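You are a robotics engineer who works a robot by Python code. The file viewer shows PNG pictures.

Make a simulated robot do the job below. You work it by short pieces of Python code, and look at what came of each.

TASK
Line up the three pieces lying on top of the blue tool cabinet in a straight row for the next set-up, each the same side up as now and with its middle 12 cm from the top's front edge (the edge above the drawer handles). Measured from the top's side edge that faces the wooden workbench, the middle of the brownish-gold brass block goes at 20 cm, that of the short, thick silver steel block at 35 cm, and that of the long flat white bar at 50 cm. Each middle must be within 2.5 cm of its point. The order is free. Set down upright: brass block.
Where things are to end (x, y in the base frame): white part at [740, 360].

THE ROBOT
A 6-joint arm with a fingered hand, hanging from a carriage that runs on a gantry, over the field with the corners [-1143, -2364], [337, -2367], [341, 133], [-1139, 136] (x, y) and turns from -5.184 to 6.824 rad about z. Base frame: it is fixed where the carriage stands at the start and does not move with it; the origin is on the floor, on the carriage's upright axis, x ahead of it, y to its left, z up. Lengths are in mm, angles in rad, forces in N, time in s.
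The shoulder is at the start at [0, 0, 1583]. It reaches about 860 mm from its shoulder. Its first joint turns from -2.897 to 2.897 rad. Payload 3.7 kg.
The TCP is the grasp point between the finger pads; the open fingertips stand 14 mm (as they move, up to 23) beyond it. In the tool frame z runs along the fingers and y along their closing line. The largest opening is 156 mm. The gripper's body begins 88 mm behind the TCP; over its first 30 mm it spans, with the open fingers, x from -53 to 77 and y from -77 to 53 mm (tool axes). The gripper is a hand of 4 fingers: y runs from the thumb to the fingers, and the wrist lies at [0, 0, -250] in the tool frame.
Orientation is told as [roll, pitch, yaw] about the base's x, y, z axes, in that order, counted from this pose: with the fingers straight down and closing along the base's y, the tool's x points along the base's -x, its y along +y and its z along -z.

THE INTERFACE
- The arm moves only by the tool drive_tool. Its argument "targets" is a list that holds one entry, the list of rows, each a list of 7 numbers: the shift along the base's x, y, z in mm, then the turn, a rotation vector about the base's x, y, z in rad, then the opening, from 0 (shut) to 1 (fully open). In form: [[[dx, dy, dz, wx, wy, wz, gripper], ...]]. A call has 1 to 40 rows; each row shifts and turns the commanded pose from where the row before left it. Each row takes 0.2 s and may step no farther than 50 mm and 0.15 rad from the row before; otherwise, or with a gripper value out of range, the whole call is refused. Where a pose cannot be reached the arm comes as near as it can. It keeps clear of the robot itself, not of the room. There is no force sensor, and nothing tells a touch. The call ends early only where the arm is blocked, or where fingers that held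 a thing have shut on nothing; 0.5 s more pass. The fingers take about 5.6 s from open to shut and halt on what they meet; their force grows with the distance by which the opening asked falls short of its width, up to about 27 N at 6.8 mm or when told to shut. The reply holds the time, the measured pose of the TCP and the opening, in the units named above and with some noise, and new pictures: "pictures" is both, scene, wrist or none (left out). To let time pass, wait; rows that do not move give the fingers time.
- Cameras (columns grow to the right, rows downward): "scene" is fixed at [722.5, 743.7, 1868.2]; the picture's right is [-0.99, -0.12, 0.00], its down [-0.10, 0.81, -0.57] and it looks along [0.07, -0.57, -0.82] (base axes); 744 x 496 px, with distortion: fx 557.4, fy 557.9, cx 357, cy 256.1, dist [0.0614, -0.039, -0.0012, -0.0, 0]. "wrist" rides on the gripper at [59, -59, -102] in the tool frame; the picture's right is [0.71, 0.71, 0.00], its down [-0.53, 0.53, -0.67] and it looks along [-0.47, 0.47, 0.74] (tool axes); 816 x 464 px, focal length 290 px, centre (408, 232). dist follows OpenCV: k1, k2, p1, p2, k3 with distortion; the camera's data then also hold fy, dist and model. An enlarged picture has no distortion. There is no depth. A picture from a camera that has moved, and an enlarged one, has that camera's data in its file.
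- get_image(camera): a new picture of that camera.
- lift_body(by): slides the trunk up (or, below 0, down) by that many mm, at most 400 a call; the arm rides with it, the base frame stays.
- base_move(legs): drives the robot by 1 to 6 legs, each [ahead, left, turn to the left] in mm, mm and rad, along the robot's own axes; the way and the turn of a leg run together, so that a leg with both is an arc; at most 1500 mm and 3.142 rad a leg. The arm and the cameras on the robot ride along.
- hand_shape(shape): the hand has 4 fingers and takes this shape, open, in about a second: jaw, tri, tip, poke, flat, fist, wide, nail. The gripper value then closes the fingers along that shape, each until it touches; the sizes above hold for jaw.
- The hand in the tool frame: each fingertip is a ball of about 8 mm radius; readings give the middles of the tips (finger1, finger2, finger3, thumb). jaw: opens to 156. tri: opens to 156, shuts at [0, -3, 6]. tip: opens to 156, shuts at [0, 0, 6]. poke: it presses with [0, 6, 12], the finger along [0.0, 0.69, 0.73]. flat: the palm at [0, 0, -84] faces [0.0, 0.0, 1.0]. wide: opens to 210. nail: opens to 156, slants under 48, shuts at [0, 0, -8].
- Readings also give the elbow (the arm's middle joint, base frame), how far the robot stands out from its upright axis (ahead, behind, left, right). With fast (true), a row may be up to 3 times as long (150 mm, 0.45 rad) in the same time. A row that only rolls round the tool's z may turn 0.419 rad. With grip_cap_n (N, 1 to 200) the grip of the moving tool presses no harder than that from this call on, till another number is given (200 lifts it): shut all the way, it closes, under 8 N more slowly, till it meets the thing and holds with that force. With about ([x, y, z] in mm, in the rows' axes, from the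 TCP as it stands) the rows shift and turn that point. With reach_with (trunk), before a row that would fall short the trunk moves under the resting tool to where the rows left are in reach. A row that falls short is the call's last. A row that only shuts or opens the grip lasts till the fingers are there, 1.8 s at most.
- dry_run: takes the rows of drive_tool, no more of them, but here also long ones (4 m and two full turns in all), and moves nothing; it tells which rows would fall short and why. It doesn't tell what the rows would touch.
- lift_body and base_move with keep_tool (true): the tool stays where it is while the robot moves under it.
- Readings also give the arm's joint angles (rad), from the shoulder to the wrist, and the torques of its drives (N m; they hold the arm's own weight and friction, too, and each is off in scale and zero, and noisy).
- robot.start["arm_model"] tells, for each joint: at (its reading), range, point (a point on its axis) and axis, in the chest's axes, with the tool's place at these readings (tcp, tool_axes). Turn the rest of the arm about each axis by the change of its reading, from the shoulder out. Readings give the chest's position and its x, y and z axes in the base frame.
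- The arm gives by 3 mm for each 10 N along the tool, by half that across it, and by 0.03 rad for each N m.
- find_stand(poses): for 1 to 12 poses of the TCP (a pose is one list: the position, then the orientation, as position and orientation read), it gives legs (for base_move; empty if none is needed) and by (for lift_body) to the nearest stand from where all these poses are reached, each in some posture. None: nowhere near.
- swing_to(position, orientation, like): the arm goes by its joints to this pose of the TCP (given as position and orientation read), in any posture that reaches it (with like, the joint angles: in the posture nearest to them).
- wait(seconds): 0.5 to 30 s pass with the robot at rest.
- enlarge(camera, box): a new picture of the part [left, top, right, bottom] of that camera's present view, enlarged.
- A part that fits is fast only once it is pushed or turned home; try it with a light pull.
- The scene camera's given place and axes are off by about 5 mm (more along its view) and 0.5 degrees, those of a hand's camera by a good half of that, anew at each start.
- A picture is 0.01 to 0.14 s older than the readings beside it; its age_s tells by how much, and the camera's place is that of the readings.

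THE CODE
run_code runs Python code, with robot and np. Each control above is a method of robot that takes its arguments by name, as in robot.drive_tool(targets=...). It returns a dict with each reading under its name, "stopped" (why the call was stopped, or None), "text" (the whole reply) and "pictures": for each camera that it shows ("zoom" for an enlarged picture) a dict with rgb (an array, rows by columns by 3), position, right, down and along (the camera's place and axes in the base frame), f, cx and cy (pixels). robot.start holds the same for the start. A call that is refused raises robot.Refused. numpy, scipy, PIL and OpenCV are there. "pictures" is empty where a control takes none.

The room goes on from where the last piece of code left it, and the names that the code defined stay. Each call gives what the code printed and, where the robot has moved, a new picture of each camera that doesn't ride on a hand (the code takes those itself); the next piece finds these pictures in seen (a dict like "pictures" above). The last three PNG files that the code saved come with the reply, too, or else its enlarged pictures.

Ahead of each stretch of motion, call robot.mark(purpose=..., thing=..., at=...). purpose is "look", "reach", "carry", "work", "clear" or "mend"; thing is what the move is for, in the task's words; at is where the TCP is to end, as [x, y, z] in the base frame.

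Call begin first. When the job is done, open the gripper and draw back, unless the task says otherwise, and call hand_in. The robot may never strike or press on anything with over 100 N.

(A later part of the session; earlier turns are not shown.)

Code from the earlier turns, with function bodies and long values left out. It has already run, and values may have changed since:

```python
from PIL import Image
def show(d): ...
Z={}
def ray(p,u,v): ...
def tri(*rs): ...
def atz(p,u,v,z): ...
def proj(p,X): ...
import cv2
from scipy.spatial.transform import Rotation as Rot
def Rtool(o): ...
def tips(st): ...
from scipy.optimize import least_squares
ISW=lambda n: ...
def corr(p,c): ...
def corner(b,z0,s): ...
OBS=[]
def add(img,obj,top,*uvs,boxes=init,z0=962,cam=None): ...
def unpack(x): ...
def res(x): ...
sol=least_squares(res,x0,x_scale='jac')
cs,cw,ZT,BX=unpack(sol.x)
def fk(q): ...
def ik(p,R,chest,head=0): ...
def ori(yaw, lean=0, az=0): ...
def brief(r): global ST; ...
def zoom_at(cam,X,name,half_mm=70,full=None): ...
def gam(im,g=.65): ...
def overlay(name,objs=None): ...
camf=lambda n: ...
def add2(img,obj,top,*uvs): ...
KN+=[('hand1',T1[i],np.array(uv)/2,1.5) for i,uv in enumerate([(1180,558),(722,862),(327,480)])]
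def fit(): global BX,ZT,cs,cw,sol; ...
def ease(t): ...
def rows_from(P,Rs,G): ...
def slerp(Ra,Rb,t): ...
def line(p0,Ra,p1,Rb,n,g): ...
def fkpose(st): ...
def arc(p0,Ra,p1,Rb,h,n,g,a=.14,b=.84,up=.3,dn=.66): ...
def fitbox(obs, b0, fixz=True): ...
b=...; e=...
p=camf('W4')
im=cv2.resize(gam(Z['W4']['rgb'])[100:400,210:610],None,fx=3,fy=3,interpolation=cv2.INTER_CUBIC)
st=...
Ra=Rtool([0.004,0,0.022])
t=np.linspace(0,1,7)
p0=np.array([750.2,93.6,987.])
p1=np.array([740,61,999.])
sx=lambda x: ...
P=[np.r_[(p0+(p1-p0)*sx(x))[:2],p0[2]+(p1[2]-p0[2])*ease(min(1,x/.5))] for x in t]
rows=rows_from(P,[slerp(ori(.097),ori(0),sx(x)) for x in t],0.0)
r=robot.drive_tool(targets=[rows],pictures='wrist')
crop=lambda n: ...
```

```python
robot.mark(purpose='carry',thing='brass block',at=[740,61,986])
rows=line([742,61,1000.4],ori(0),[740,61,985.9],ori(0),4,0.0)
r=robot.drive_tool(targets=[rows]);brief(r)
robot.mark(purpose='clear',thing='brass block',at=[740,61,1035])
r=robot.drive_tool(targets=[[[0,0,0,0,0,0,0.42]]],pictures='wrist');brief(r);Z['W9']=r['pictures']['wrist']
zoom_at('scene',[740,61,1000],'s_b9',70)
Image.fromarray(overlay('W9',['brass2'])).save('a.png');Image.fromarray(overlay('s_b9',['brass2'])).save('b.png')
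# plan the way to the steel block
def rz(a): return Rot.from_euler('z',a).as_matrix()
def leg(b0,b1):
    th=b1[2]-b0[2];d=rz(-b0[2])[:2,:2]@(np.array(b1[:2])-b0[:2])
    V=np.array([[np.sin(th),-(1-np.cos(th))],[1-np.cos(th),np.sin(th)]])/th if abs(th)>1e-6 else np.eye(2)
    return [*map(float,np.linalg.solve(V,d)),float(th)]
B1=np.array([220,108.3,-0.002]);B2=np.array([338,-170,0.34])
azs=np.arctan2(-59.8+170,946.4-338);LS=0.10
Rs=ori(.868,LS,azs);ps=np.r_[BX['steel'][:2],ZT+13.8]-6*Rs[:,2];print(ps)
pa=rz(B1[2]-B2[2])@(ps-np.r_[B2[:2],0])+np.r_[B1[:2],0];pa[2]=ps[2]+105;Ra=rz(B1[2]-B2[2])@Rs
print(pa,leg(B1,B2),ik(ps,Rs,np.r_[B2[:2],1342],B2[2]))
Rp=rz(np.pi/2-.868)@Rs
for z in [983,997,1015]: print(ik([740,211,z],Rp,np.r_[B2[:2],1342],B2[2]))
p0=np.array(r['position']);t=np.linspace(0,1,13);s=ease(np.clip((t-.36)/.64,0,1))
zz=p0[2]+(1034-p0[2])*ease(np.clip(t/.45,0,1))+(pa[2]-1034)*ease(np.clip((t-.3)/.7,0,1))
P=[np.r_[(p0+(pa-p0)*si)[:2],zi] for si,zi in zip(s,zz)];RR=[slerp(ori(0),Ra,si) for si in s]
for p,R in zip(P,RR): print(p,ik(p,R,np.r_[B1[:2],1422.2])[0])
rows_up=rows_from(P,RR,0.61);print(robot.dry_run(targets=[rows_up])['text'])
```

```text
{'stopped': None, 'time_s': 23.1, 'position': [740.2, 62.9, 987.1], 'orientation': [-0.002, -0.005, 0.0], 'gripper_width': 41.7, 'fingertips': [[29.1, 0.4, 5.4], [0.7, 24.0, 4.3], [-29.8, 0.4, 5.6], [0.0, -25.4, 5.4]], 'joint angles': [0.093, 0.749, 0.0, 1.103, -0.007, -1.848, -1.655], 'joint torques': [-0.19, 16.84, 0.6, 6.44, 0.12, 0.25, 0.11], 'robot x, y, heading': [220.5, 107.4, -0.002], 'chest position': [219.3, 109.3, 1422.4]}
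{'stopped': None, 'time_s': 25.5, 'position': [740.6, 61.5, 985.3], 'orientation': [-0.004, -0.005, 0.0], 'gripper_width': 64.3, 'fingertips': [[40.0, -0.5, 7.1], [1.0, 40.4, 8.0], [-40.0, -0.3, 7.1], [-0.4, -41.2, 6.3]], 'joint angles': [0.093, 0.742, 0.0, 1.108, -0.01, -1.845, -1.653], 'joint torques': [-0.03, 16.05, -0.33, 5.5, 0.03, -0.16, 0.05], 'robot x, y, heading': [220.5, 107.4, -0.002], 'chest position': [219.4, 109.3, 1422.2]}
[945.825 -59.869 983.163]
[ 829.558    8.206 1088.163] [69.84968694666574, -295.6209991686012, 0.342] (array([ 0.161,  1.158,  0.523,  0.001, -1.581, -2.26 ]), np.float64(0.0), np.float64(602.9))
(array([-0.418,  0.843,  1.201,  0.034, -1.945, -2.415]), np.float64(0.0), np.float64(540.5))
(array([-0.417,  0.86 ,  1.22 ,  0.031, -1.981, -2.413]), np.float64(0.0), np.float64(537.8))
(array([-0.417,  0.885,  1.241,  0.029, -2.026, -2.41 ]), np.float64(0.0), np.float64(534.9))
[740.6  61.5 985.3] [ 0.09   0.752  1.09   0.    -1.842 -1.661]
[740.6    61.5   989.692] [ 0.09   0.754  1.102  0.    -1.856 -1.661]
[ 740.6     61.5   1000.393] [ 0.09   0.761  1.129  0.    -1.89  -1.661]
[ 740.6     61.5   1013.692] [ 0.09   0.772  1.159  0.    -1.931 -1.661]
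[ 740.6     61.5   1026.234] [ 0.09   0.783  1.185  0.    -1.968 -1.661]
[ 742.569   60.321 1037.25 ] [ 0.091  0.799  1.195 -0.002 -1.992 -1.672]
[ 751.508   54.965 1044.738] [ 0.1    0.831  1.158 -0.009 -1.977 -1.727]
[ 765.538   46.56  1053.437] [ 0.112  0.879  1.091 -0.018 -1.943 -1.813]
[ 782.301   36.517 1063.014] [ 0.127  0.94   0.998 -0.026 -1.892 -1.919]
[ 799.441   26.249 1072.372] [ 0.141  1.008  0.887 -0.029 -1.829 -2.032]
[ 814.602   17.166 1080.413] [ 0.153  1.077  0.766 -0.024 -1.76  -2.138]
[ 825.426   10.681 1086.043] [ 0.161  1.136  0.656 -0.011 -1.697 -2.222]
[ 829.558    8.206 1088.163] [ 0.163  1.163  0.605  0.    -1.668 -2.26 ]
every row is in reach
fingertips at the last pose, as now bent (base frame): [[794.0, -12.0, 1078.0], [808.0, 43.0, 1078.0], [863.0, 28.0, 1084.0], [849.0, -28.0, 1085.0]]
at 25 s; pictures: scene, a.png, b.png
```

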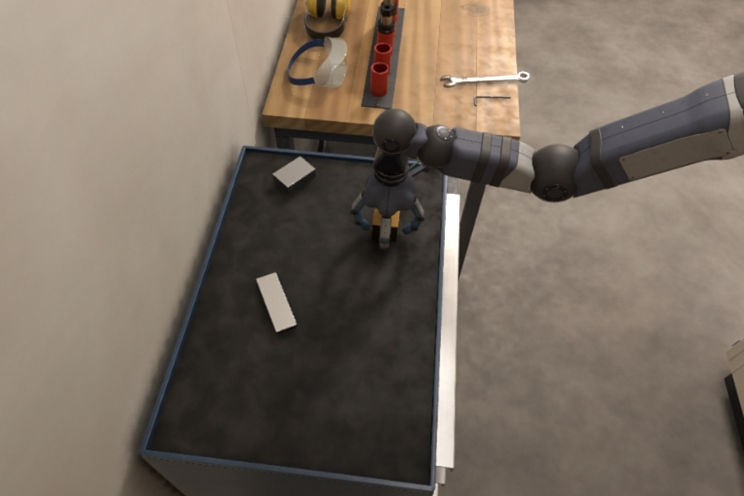

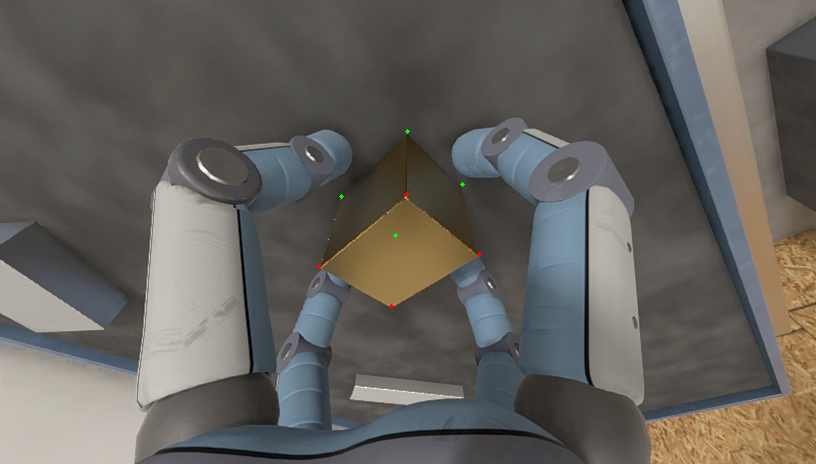

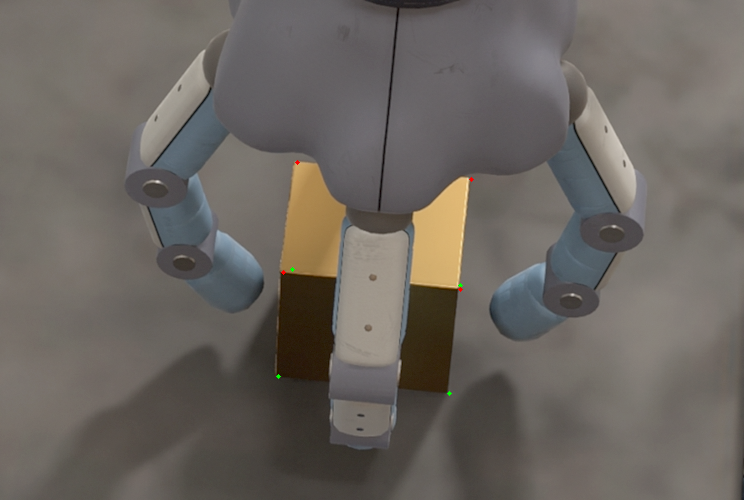

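```python
RR=[slerp(Rtool([-.003,-.004,0]),Ra,si) for si in s];rows_up=rows_from(P,RR,0.61)
robot.mark(purpose='reach',thing='steel block',at=[946,-60,983])
r=robot.drive_tool(targets=[rows_up],pictures='wrist');brief(r);Z['W10']=r['pictures']['wrist']
zoom_at('wrist',[946,-60,976],'w_s10',55,Z['W10'])
if r['stopped'] is None:
    r=robot.base_move(legs=[leg(B1,B2)]);brief(r)
Z['W11']=robot.get_image(camera='wrist')['pictures']['wrist'];zoom_at('wrist',[946,-60,976],'w_s11',60,Z['W11'])
ob=['steel','brass2','white','cab']
Image.fromarray(np.vstack([overlay('W10',ob),overlay('W11',ob)])).save('a.png');Image.fromarray(np.vstack([overlay('w_s10',ob),overlay('w_s11',ob)])).save('b.png')
```

```text
{'stopped': None, 'time_s': 28.2, 'position': [829.5, 8.4, 1086.5], 'orientation': [-0.065, -0.072, 0.526], 'gripper_width': 95.7, 'fingertips': [[56.2, -0.1, 7.7], [0.4, 56.4, 6.6], [-54.4, -0.5, 6.5], [0.1, -55.6, 6.1]], 'joint angles': [0.169, 1.159, 0.0, 0.611, -0.047, -1.672, -2.215], 'joint torques': [-0.06, 19.2, -0.21, 5.55, -0.09, -0.11, 0.14], 'robot x, y, heading': [220.5, 107.4, -0.002], 'chest position': [219.7, 109.2, 1422.2]}
{'stopped': None, 'time_s': 30.3, 'position': [943.0, -55.6, 1087.8], 'orientation': [-0.066, -0.074, 0.871], 'gripper_width': 95.7, 'fingertips': [[56.2, -0.1, 7.7], [0.4, 56.4, 6.6], [-54.4, -0.5, 6.5], [0.1, -55.6, 6.1]], 'joint angles': [0.169, 1.155, 0.0, 0.618, -0.047, -1.674, -2.213], 'joint torques': [0.07, 19.82, -0.16, 5.97, -0.1, -0.05, 0.11], 'robot x, y, heading': [333.2, -171.7, 0.346], 'chest position': [337.2, -167.5, 1421.7]}
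at 30 s; pictures: scene, a.png, b.png
```

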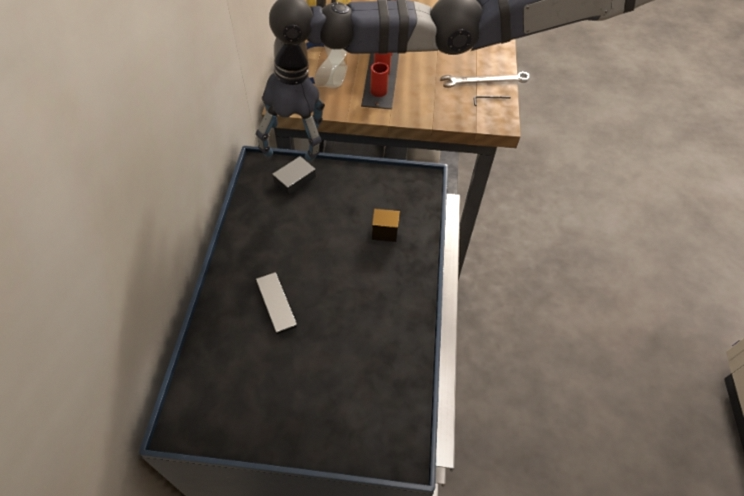

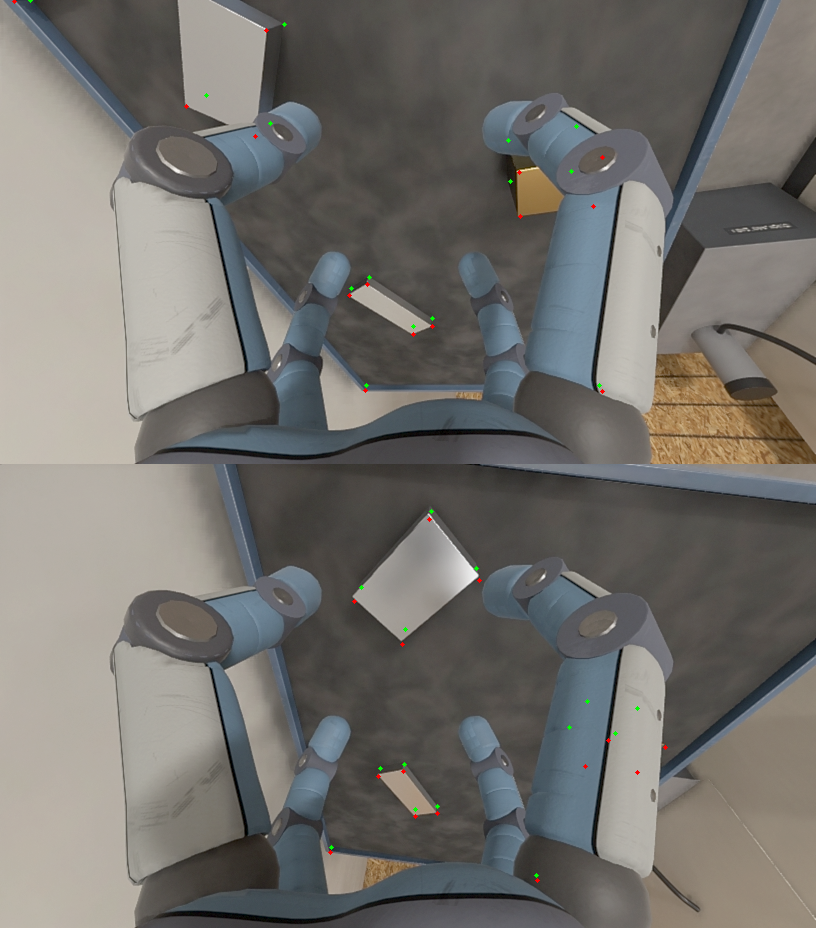

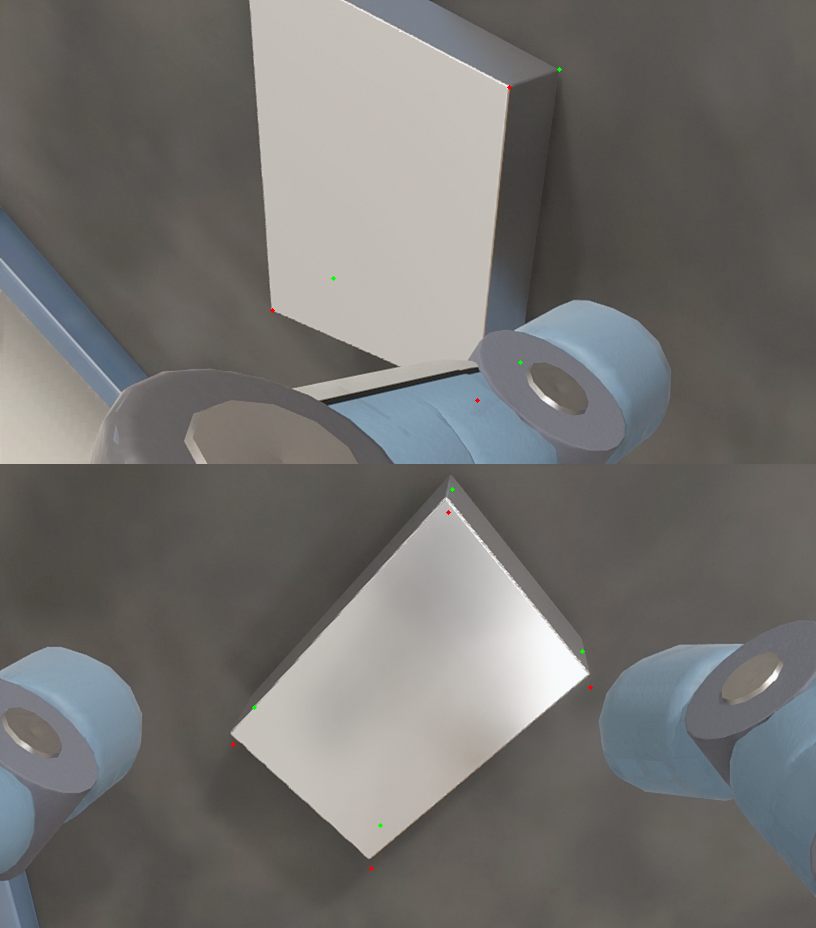

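```python
add2('w_s10','steel',1,(509,87),(272,310));add2('w_s10','steel',0,(559,69))
add2('w_s11','steel',1,(446,33),(590,210),(369,395),(230,270));add2('w_s11','steel',0,(450,11))
brass_final=BX.pop('brass2')
r=robot.lift_body(by=-80);brief(r);print(fkpose(r))
Z['W12']=robot.get_image(camera='wrist')['pictures']['wrist'];zoom_at('wrist',[946,-60,976],'w_s12',55,Z['W12']);zoom_at('scene',[946,-60,1000],'s_s12',75)
ob=['steel','white','cab']
Image.fromarray(np.vstack([overlay('W12',ob),overlay('w_s12',ob)])).save('a.png');Image.fromarray(overlay('s_s12',ob)).save('b.png')
```

```text
{'stopped': None, 'time_s': 31.9, 'position': [943.4, -56.0, 1008.9], 'orientation': [-0.068, -0.073, 0.87], 'gripper_width': 95.7, 'fingertips': [[56.2, -0.1, 7.7], [0.4, 56.4, 6.6], [-54.4, -0.5, 6.5], [0.1, -55.6, 6.1]], 'joint angles': [0.169, 1.155, 0.0, 0.62, -0.049, -1.676, -2.21], 'joint torques': [-0.61, 19.74, -0.7, 5.34, -0.05, 0.19, 0.17], 'robot x, y, heading': [333.4, -172.2, 0.346], 'chest position': [335.6, -168.0, 1342.2]}
[ 942.084  -57.236 1007.59 ]
at 32 s; pictures: scene, a.png, b.png
```

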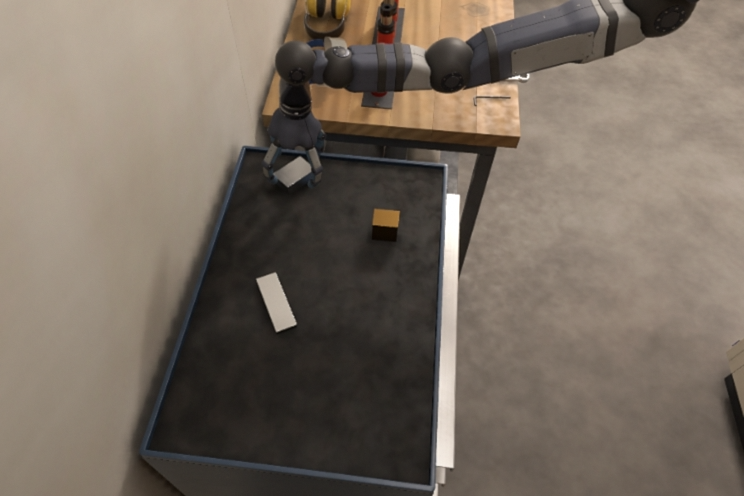

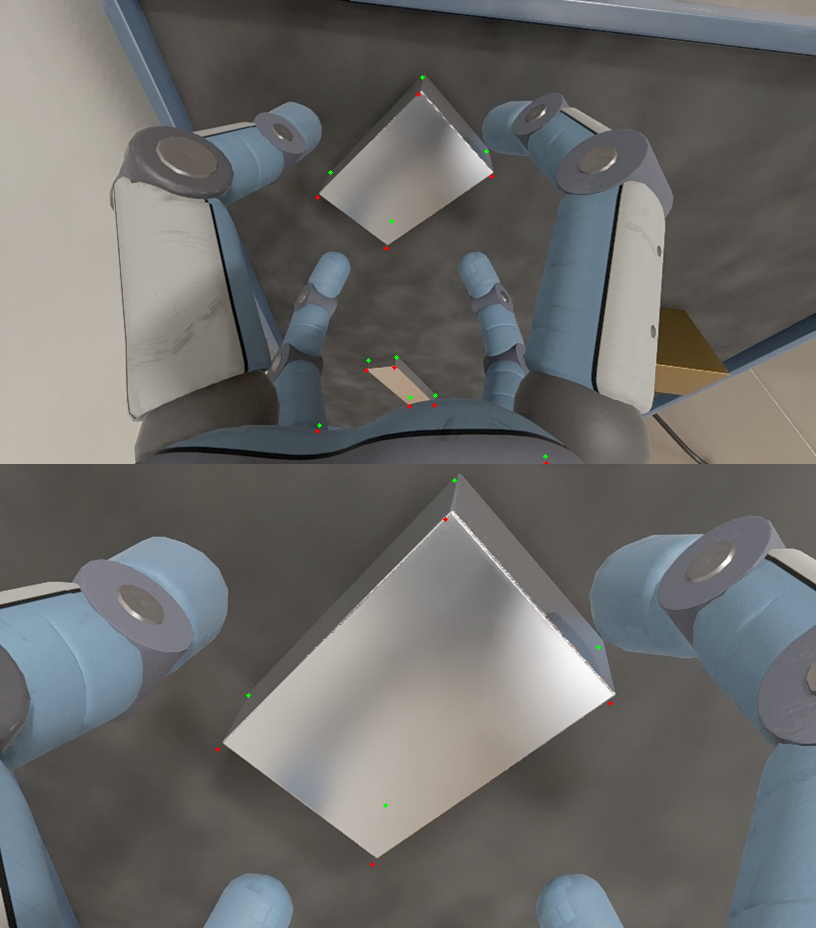

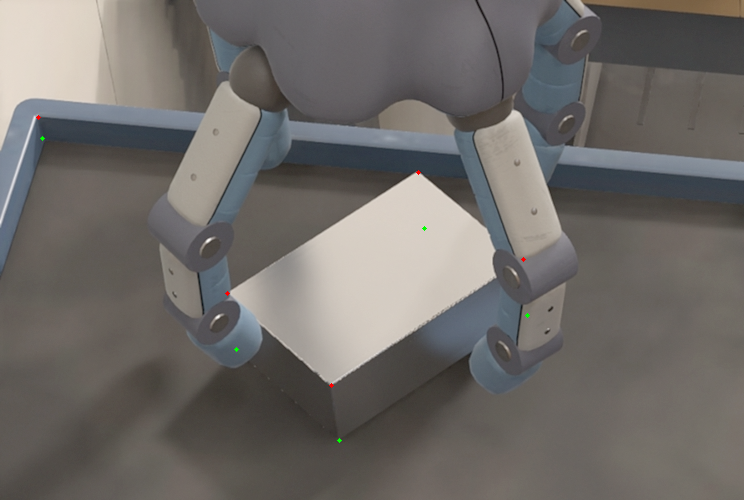

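```python
add2('w_s12','steel',1,(452,47),(615,230),(377,394),(222,278));add2('w_s12','steel',0,(460,9))
fit()
def tcp_from_view(n):
    imgs=sorted(set([o[0] for o in OBS]+[k[0] for k in KN]));key=lambda n:tuple(np.round(Z[n]['position'],1));views=sorted(set(key(n) for n in imgs if ISW(n)))
    vw=sol.x[13+6*len(BX):].reshape(-1,6)[views.index(key(n))]
    return corr(Z[n],vw)['position']-Rtool(ST['orientation'])@[58.7,-58.7,-102],Z[n]['position']-Rtool(ST['orientation'])@[58.7,-58.7,-102]
print(tcp_from_view('w_s12'),tcp_from_view('w_s11'))
print(tips(ST))
```

```text
[ 0.979  0.707  3.839 -0.008  0.004 -0.001] [ 3.448  0.309 -3.102 -0.002 -0.     0.003] top 962.770193974323 1.0542088840919683 rms 0.5633390420032713 1.7551876613112791
[[ 1.428  0.088  0.819 -0.     0.    -0.001]
 [-0.274 -1.279 -0.738  0.    -0.     0.   ]
 [-0.222  0.492 -0.164 -0.    -0.     0.   ]
 [ 0.052 -0.658 -0.332  0.    -0.     0.   ]
 [-1.013  0.303 -0.589 -0.    -0.    -0.   ]
 [ 0.58   1.103  0.809 -0.     0.     0.   ]]
cab [851.252 201.272  -0.005 442.373 661.109   9.699] [0.751 0.848 0.002 0.956 1.29  0.364]
brass [782.715 225.468   0.643  49.501  39.436  49.231] [0.637 0.701 0.003 0.234 0.191 0.275]
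steel [947.006 -60.921   0.866  75.525  50.164  24.964] [0.879 0.925 0.003 0.229 0.211 0.273]
white [925.766 248.622  -1.051 119.497  37.809  12.109] [0.834 0.839 0.003 0.313 0.256 0.223]
(array([ 944.314,  -56.657, 1008.348]), array([ 943.359,  -56.563, 1007.61 ])) (array([ 943.761,  -56.454, 1086.892]), array([ 944.459,  -57.763, 1086.81 ]))
[[ 908.094  -98.815  997.146]
 [ 900.967  -19.729  998.482]
 [ 979.407  -14.778 1006.434]
 [ 986.16   -91.984 1006.591]]
at 32 s; pictures: none, as the robot has not moved
```

```python
rows=line([943.7,-56.4,1008.3],Rs,[946.3,-60.9,983.2],rz(-.004)@Rs,4,0.61)+[[0,0,0,0,0,0,0.0]]
d=robot.dry_run(targets=[rows]);print(d['text'])
if d['text'].startswith('every row'):
    r=robot.drive_tool(targets=[rows+[[0,0,0,0,0,0,0.0]]*2],pictures='wrist',grip_cap_n=200);brief(r);Z['W13']=r['pictures']['wrist']
    Z['w_s13']=robot.enlarge(camera='wrist',box=[224,90,592,300])['pictures']['zoom'];zoom_at('scene',[946,-60,990],'s_s13',75)
    Image.fromarray(np.vstack([overlay('W13',ob),overlay('w_s13',ob)])).save('a.png');Image.fromarray(overlay('s_s13',ob)).save('b.png')
    print(tips(r))
```

```text
every row is in reach
fingertips at the last pose, as now bent (base frame): [[910.0, -102.0, 971.0], [904.0, -23.0, 971.0], [982.0, -18.0, 979.0], [989.0, -96.0, 980.0]]
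{'stopped': None, 'time_s': 35.9, 'position': [943.8, -59.9, 981.5], 'orientation': [-0.064, -0.073, 0.869], 'gripper_width': 56.2, 'fingertips': [[41.3, 0.0, 6.2], [-0.2, 28.2, 4.8], [-44.4, 1.1, 6.2], [-0.3, -32.1, 5.2]], 'joint angles': [0.178, 1.155, 0.0, 0.522, -0.051, -1.581, -2.218], 'joint torques': [-0.69, 21.69, -0.1, 6.15, 0.04, -0.09, 0.08], 'robot x, y, heading': [333.4, -172.2, 0.346], 'chest position': [335.6, -168.1, 1341.9]}
[[917.802 -91.268 972.317]
 [922.982 -41.41  974.938]
 [972.147 -25.282 978.497]
 [968.859 -80.393 978.394]]
at 36 s; pictures: scene, a.png, b.png
```

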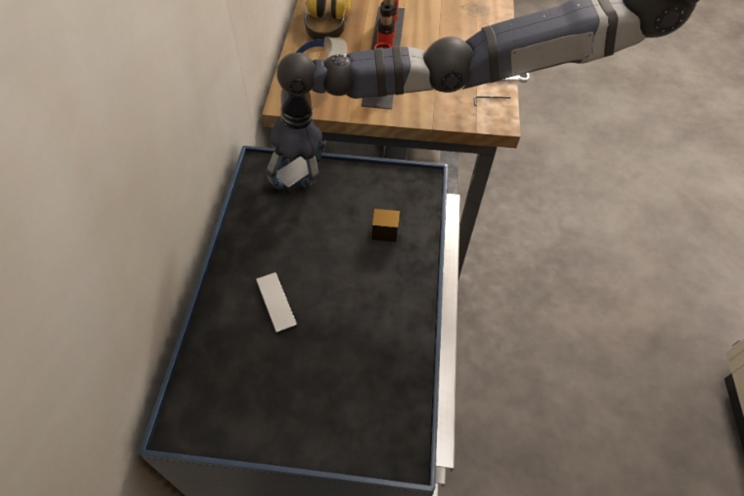

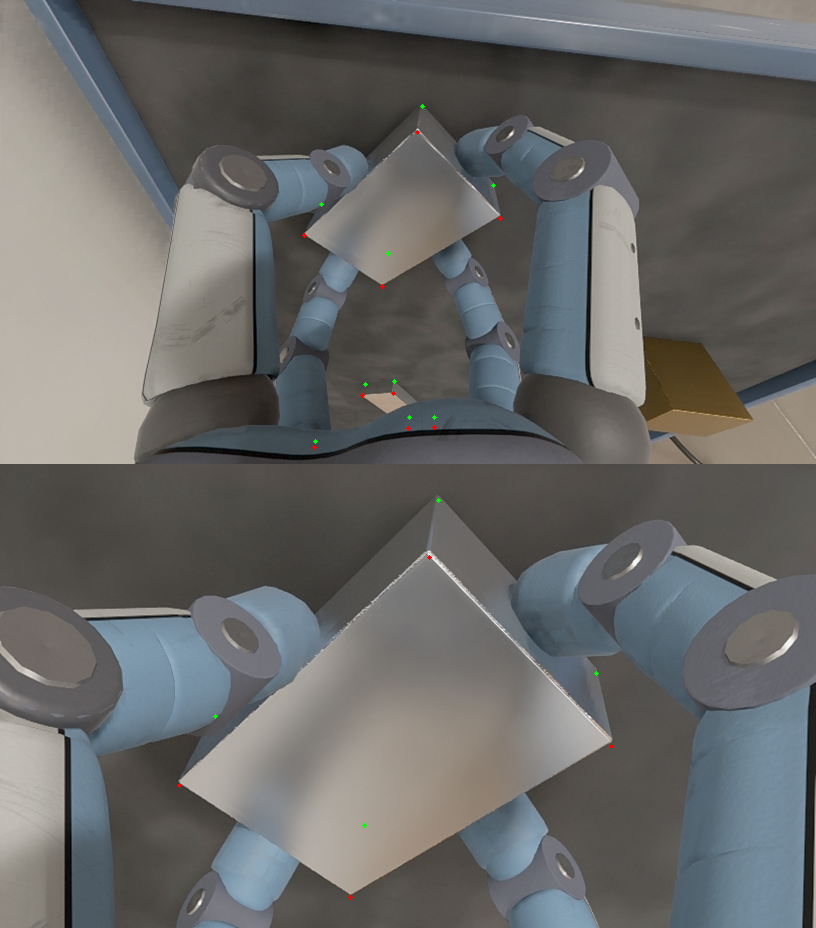

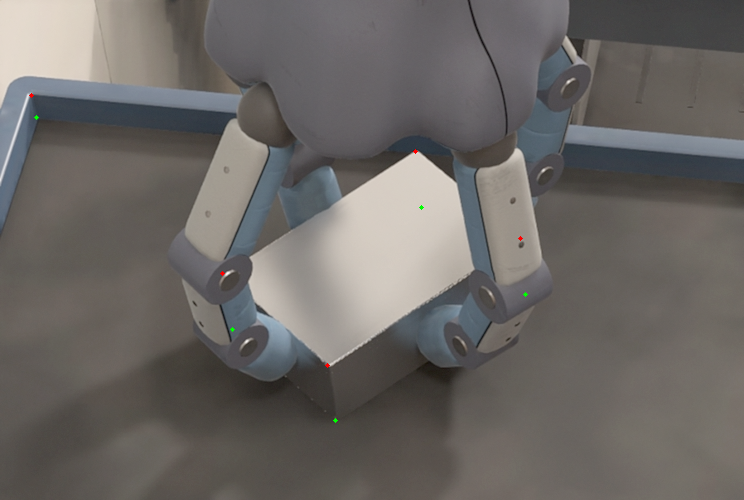

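```python
c=np.array([335.5,-168.5]);p0=np.array([944.5,-60.5,982.]);p1=np.array([738,209.7,981.5])
pol=lambda p:(np.hypot(*(p[:2]-c)),np.arctan2(*(p[:2]-c)[::-1]))
(r0,a0),(r1,a1)=pol(p0),pol(p1)
t=np.linspace(0,1,26);s=ease(np.clip((t-.08)/.82,0,1))
zz=p0[2]+15*ease(np.clip(t/.18,0,1))-15.5*ease(np.clip((t-.8)/.2,0,1))
P=[np.r_[c+(r0+(r1-r0)*si**2)*np.array([np.cos(a0+(a1-a0)*si),np.sin(a0+(a1-a0)*si)]),zi] for si,zi in zip(s,zz)]
RR=[rz(si*(np.pi/2-.87))@Rs for si in s]
print('nearest to brass',min(np.hypot(*(p[:2]-[740,61])) for p in P))
rows=rows_from(P,RR,0.0);d=robot.dry_run(targets=[rows]);print(d['text'])
if d['text'].startswith('every row'):
    robot.mark(purpose='carry',thing='steel block',at=[738,210,982])
    r=robot.drive_tool(targets=[rows],pictures='wrist');brief(r);Z['W14']=r['pictures']['wrist']
    Z['w_s14']=robot.enlarge(camera='wrist',box=[224,90,592,300])['pictures']['zoom'];zoom_at('scene',[740,211,990],'s_s14',75)
    BX['steel2']=np.r_[740,211,np.pi/2,BX['steel'][3:]];ob=['steel2','white','cab']
    Image.fromarray(np.vstack([overlay('W14',ob),overlay('w_s14',ob)])).save('a.png');Image.fromarray(overlay('s_s14',ob)).save('b.png')
```

```text
nearest to brass 125.63900784903657
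every row is in reach
fingertips at the last pose, as now bent (base frame): [[740.0, 170.0, 973.0], [712.0, 211.0, 975.0], [739.0, 255.0, 979.0], [772.0, 210.0, 978.0]]
{'stopped': None, 'time_s': 41.2, 'position': [738.5, 209.3, 980.2], 'orientation': [-0.065, -0.071, 1.56], 'gripper_width': 56.2, 'fingertips': [[41.3, 0.0, 6.2], [-0.2, 28.2, 4.8], [-43.8, 0.8, 5.4], [-0.3, -32.1, 5.2]], 'joint angles': [-0.405, 0.838, 0.0, 1.204, 0.014, -1.948, -2.389], 'joint torques': [-0.05, 20.19, 0.16, 7.83, 0.04, 0.3, 0.01], 'robot x, y, heading': [333.4, -172.2, 0.346], 'chest position': [335.3, -168.2, 1342.0]}
at 41 s; pictures: scene, a.png, b.png
```

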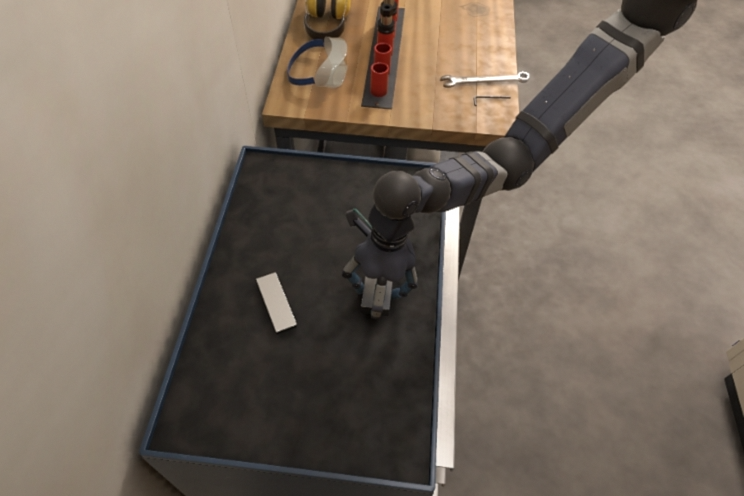

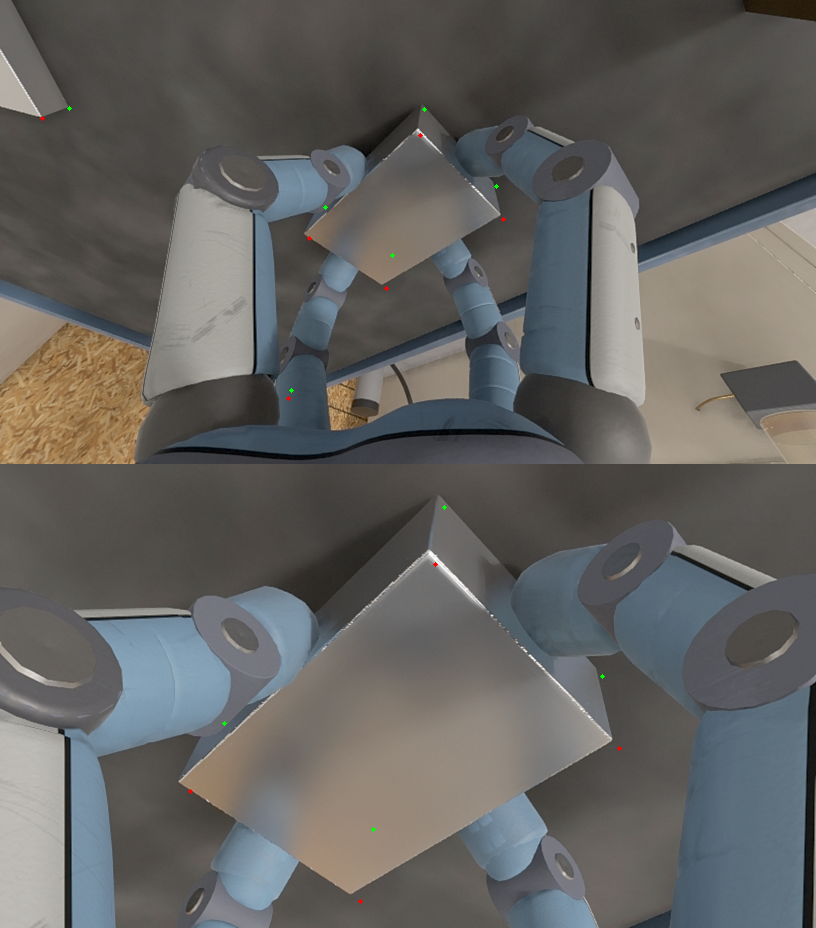

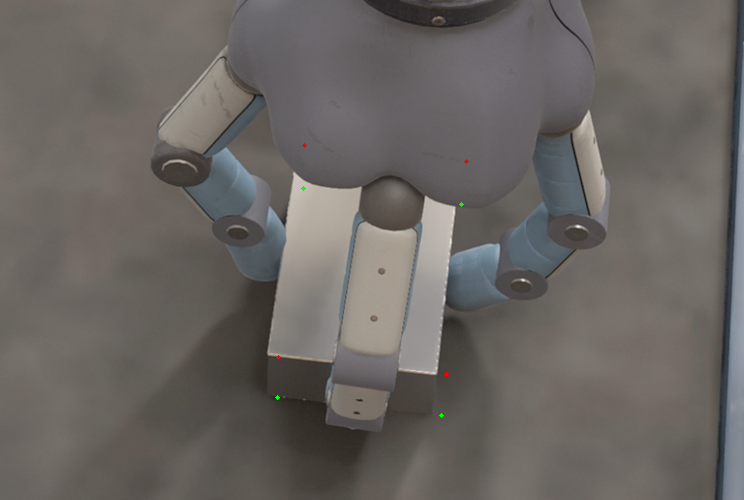

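```python
robot.mark(purpose='clear',thing='steel block',at=[738,210,1008])
r=robot.drive_tool(targets=[[[0,0,0,0,0,0,0.59]]],pictures='wrist');brief(r);Z['W15']=r['pictures']['wrist']
Image.fromarray(overlay('W15',ob)).save('a.png')
B2m=np.array([335.3,-168.5,0.345]);B3=np.array([339,131,-0.165])
YW=BX['white'][2]+np.pi/2;pw=np.r_[BX['white'][:2],1036]
pa=rz(B2m[2]-B3[2])@(pw-np.r_[B3[:2],0])+np.r_[B2m[:2],0];Ra=rz(B2m[2]-B3[2])@ori(YW);print(pa,leg(B2m,B3))
p0=(np.array(r['position'])+[738.5,209.3,980.8])/2;Rc=Rtool(r['orientation'])
t=np.linspace(0,1,12);s=ease(np.clip((t-.25)/.75,0,1));sr=ease(np.clip((t-.35)/.65,0,1))
zz=p0[2]+(1003-p0[2])*ease(np.clip(t/.36,0,1))+(pa[2]-1003)*ease(np.clip((t-.2)/.8,0,1))
P=[np.r_[(p0+(pa-p0)*si)[:2],zi] for si,zi in zip(s,zz)];RR=[slerp(Rc,Ra,si) for si in sr]
def clear_box(p,R,w,b):
    T=p+np.array([[1,0,0],[0,1,0],[-1,0,0],[0,-1,0]])*(w/2+8)@R.T+7*R[:,2]
    L=(T-np.r_[b[:2],ZT+b[5]/2])@rz(b[2]);return np.linalg.norm(np.maximum(np.abs(L)-b[3:6]/2,0),axis=1).min()-9
BX['steel2'][0]=742
for p,R in zip(P,RR): print(p,ik(p,R,np.r_[B2m[:2],1342],B2m[2]),round(clear_box(p,R,92,BX['steel2']),1))
rows_up=rows_from(P,RR,0.88);print(robot.dry_run(targets=[rows_up])['text'])
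```

```text
{'stopped': None, 'time_s': 43.1, 'position': [740.1, 209.5, 981.3], 'orientation': [-0.066, -0.071, 1.56], 'gripper_width': 93.4, 'fingertips': [[54.8, 0.2, 5.9], [0.0, 54.1, 6.5], [-57.5, 0.8, 7.0], [0.5, -54.1, 6.7]], 'joint angles': [-0.405, 0.838, 0.0, 1.206, 0.014, -1.946, -2.389], 'joint torques': [-0.41, 17.34, -0.1, 5.12, -0.04, 0.0, 0.07], 'robot x, y, heading': [333.4, -172.2, 0.346], 'chest position': [335.6, -168.0, 1342.0]}
[ 789.976  220.599 1036.   ] [30.937851136602738, 301.2090491641766, -0.51]
[739.3  209.4  981.05] (array([-0.407,  0.84 ,  1.199,  0.016, -1.943, -2.391]), np.float64(0.0), np.float64(540.8)) 6.0
[739.3   209.4   984.542] (array([-0.407,  0.844,  1.204,  0.015, -1.952, -2.391]), np.float64(0.0), np.float64(540.1)) 6.0
[739.3   209.4   992.191] (array([-0.406,  0.854,  1.214,  0.015, -1.972, -2.39 ]), np.float64(0.0), np.float64(538.6)) 6.0
[ 739.437  209.43  1000.524] (array([-0.406,  0.865,  1.224,  0.014, -1.993, -2.39 ]), np.float64(0.0), np.float64(537.2)) 8.3
[ 742.438  210.093 1006.577] (array([-0.403,  0.882,  1.213,  0.014, -1.998, -2.392]), np.float64(0.0), np.float64(538.9)) 9.4
[ 748.552  211.445 1010.897] (array([-0.398,  0.911,  1.167,  0.011, -1.989, -2.359]), np.float64(0.0), np.float64(545.1)) 10.7
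[ 756.697  213.245 1016.146] (array([-0.391,  0.956,  1.092,  0.003, -1.972, -2.281]), np.float64(0.0), np.float64(554.9)) 13.5
[ 765.789  215.254 1021.744] (array([-0.383,  1.013,  0.99 , -0.004, -1.946, -2.179]), np.float64(0.0), np.float64(566.8)) 16.4
[ 774.747  217.234 1027.109] (array([-0.376,  1.078,  0.869, -0.008, -1.91 , -2.073]), np.float64(0.0), np.float64(579.1)) 22.3
[ 782.485  218.944 1031.661] (array([-0.369,  1.145,  0.738, -0.007, -1.865, -1.98 ]), np.float64(0.0), np.float64(590.1)) 27.2
[ 787.923  220.146 1034.818] (array([-0.365,  1.204,  0.618, -0.003, -1.817, -1.916]), np.float64(0.0), np.float64(598.0)) 30.8
[ 789.976  220.599 1036.   ] (array([-0.363,  1.231,  0.561,  0.   , -1.793, -1.893]), np.float64(0.0), np.float64(601.1)) 32.3
every row is in reach
fingertips at the last pose, as now bent (base frame): [[762.0, 174.0, 1031.0], [744.0, 249.0, 1031.0], [820.0, 271.0, 1031.0], [837.0, 194.0, 1031.0]]
at 43 s; pictures: scene, a.png
```

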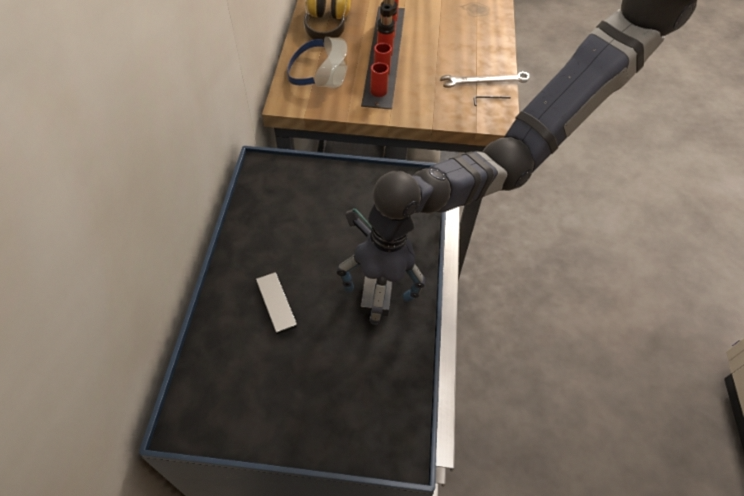

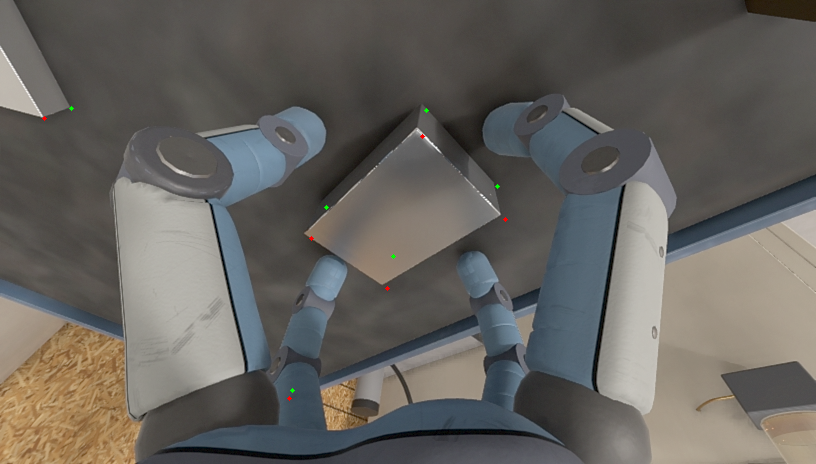

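```python
robot.mark(purpose='reach',thing='white bar',at=[926,249,977])
r=robot.drive_tool(targets=[rows_up]);brief(r)
if r['stopped'] is None:
    r=robot.base_move(legs=[leg(B2m,B3)]);brief(r)
    Z['W16']=robot.get_image(camera='wrist')['pictures']['wrist'];zoom_at('wrist',[926,249,970],'w_w16',65,Z['W16']);ST16=r
    if r['stopped'] is None:
        r=robot.lift_body(by=-40);brief(r);print(fkpose(r))
        Z['W17']=robot.get_image(camera='wrist')['pictures']['wrist'];zoom_at('wrist',[926,249,970],'w_w17',70,Z['W17']);zoom_at('scene',[926,249,990],'s_w17',90)
        ob=['white','steel2']
        Image.fromarray(overlay('W17',ob)).save('a.png');Image.fromarray(np.vstack([overlay('w_w16',ob),overlay('w_w17',ob)])).save('b.png');Image.fromarray(overlay('s_w17',ob)).save('c.png')
```

```text
{'stopped': None, 'time_s': 45.9, 'position': [791.6, 220.4, 1037.0], 'orientation': [-0.003, -0.005, 1.033], 'gripper_width': 137.3, 'fingertips': [[76.9, -0.2, 5.4], [-0.1, 76.0, 6.0], [-75.2, 0.5, 7.3], [-0.6, -75.8, 5.8]], 'joint angles': [-0.36, 1.206, 0.0, 0.62, -0.002, -1.82, -1.894], 'joint torques': [0.04, 20.35, 0.04, 5.41, -0.05, -0.08, 0.09], 'robot x, y, heading': [333.4, -172.2, 0.346], 'chest position': [335.7, -167.9, 1342.0]}
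{'stopped': None, 'time_s': 48.1, 'position': [921.4, 254.7, 1036.2], 'orientation': [-0.002, -0.005, 0.529], 'gripper_width': 137.3, 'fingertips': [[76.9, -0.2, 5.4], [-0.1, 76.0, 6.0], [-75.2, 0.5, 7.3], [-0.6, -75.8, 5.8]], 'joint angles': [-0.36, 1.206, 0.0, 0.621, -0.002, -1.82, -1.894], 'joint torques': [-0.36, 19.43, -0.36, 5.73, -0.05, -0.05, 0.24], 'robot x, y, heading': [337.5, 133.8, -0.161], 'chest position': [338.9, 132.8, 1342.7]}
{'stopped': None, 'time_s': 49.3, 'position': [922.7, 256.1, 996.4], 'orientation': [-0.002, -0.005, 0.529], 'gripper_width': 137.3, 'fingertips': [[76.9, -0.2, 5.4], [-0.1, 76.0, 6.0], [-75.2, 0.5, 7.3], [-0.6, -75.8, 5.8]], 'joint angles': [-0.36, 1.204, 0.0, 0.625, -0.002, -1.822, -1.894], 'joint torques': [-0.15, 20.08, -0.6, 5.42, -0.06, -0.09, 0.13], 'robot x, y, heading': [336.0, 138.5, -0.154], 'chest position': [339.7, 133.1, 1302.5]}
[923.96  255.164 997.104]
at 49 s; pictures: scene, a.png, b.png, c.png
```

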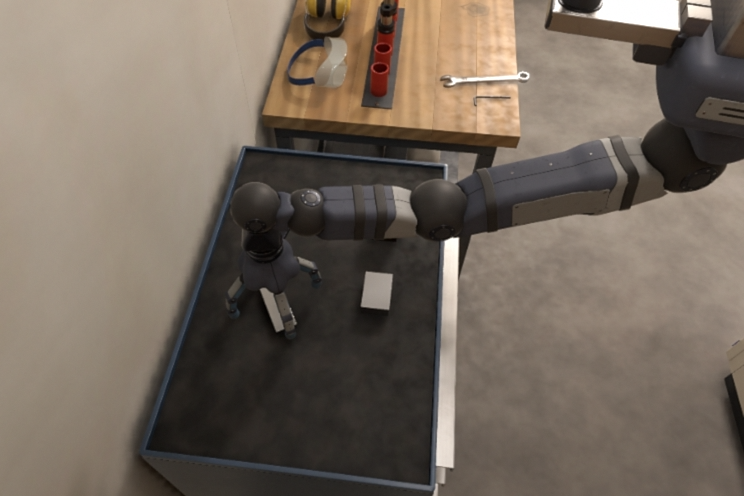

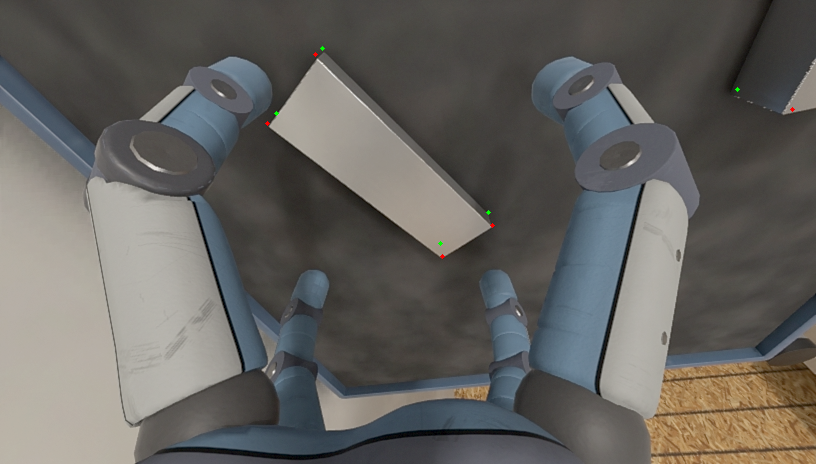

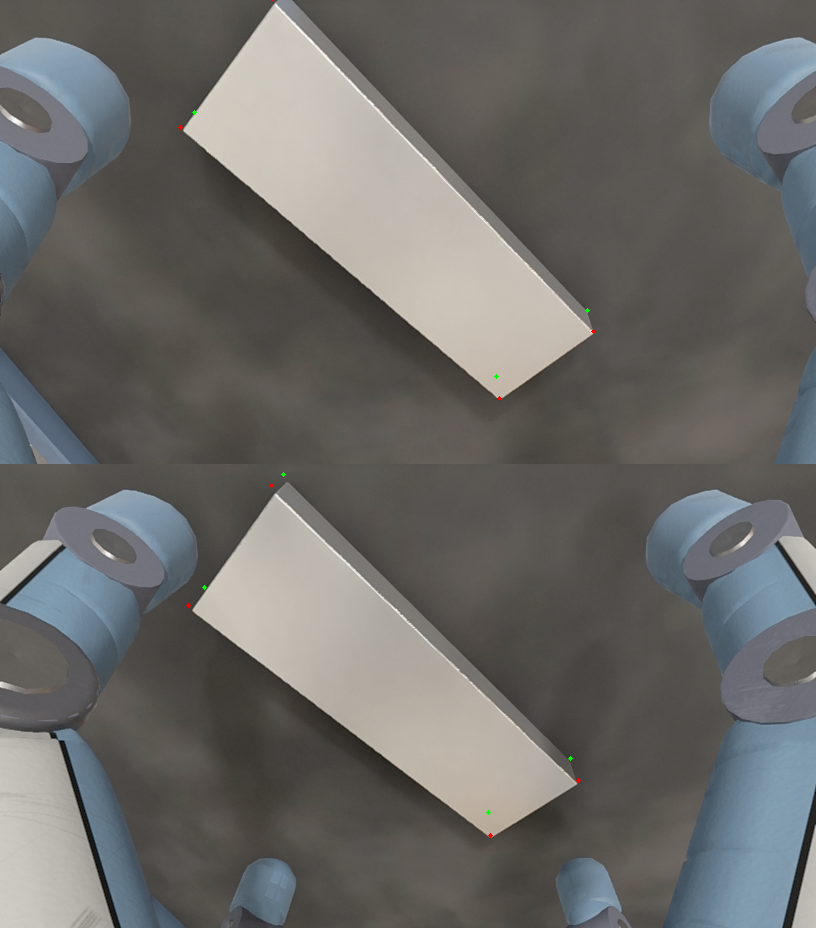

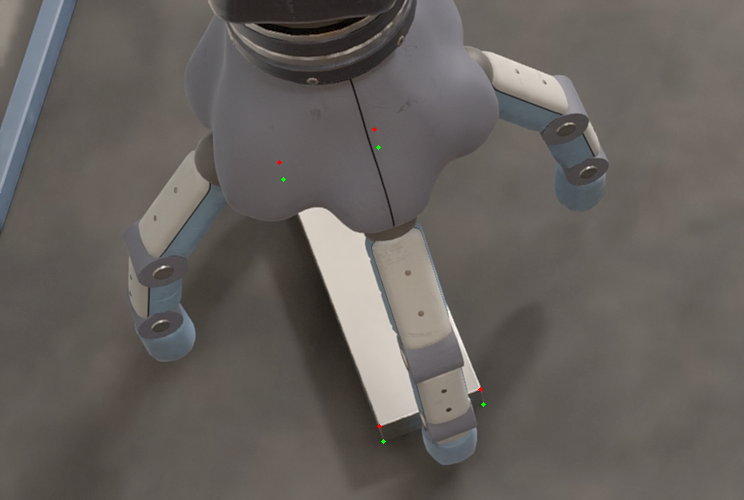

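```python
steel_final=BX.pop('steel2')
add2('w_w16','white',1,(276,3),(183,130),(500,399),(594,333));add2('w_w16','white',0,(587,312))
add2('w_w17','white',1,(275,29),(192,146),(491,373),(578,319));add2('w_w17','white',0,(287,18),(570,297))
fit();print(tcp_from_view('w_w17'),tcp_from_view('w_w16'))
```

```text
[ 1.155  0.996  2.946 -0.008  0.004 -0.002] [ 3.098  0.159 -3.329 -0.002  0.001  0.002] top 962.4940410323911 1.0199445974195864 rms 0.5376758838557935 1.7690855048828495
[[ 1.596  0.1    0.822 -0.     0.    -0.001]
 [-0.031 -1.075 -0.587  0.     0.     0.   ]
 [-0.011  0.672  0.227 -0.    -0.     0.   ]
 [ 0.135 -0.493 -0.157  0.     0.     0.   ]
 [-0.28  -0.085 -0.378  0.     0.    -0.   ]
 [-0.227 -0.62  -0.707  0.    -0.     0.   ]
 [-1.131  0.328 -0.386 -0.    -0.    -0.   ]
 [ 0.444  1.199  0.958 -0.     0.     0.   ]]
cab [851.383 201.537  -0.004 442.775 661.755   9.725] [0.707 0.822 0.002 0.862 1.129 0.362]
brass [782.785 225.691   0.644  49.555  39.479  49.28 ] [0.603 0.682 0.003 0.228 0.186 0.267]
steel [947.421 -60.864   0.867  75.617  50.222  24.991] [0.814 0.886 0.002 0.214 0.204 0.269]
white [925.945 248.987  -1.051 119.587  37.808  12.105] [0.755 0.792 0.002 0.291 0.2   0.205]
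(array([923.779, 253.821, 997.489]), array([923.795, 254.782, 997.378])) (array([ 923.586,  253.106, 1037.003]), array([ 923.395,  253.482, 1036.778]))
at 49 s; pictures: none, as the robot has not moved
```

```python
rows=line([923.4,254.3,997.0],Rtool([-.002,-.004,.529]),[925.9,249,977.0],ori(.52),4,0.88)+[[0,0,0,0,0,0,0.0]]
d=robot.dry_run(targets=[rows]);print(d['text'])
if d['text'].startswith('every row'):
    r=robot.drive_tool(targets=[rows+[[0,0,0,0,0,0,0.0]]*2],pictures='wrist',grip_cap_n=14);brief(r);Z['W18']=r['pictures']['wrist']
    zoom_at('scene',[926,249,990],'s_w18',90)
    Image.fromarray(overlay('W18',['white'])).save('a.png');Image.fromarray(overlay('s_w18',['white'])).save('b.png')
    print(tips(r))
```

```text
every row is in reach
fingertips at the last pose, as now bent (base frame): [[858.0, 211.0, 971.0], [887.0, 315.0, 971.0], [991.0, 287.0, 970.0], [963.0, 183.0, 971.0]]
{'stopped': None, 'time_s': 55.1, 'position': [924.0, 249.8, 976.3], 'orientation': [-0.002, -0.003, 0.521], 'gripper_width': 82.6, 'fingertips': [[23.9, 0.9, 6.0], [0.9, 65.9, 5.9], [-24.1, 1.1, 6.3], [-0.3, -63.4, 6.0]], 'joint angles': [-0.351, 1.204, 0.0, 0.545, 0.002, -1.745, -1.899], 'joint torques': [-0.6, 20.89, 0.05, 6.14, -0.08, -0.08, 0.17], 'robot x, y, heading': [336.0, 138.5, -0.154], 'chest position': [339.6, 133.1, 1302.4]}
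[[902.845 238.683 970.227]
 [890.439 306.507 970.266]
 [944.378 262.748 970.07 ]
 [955.839 194.96  970.428]]
at 55 s; pictures: scene, a.png, b.png
```

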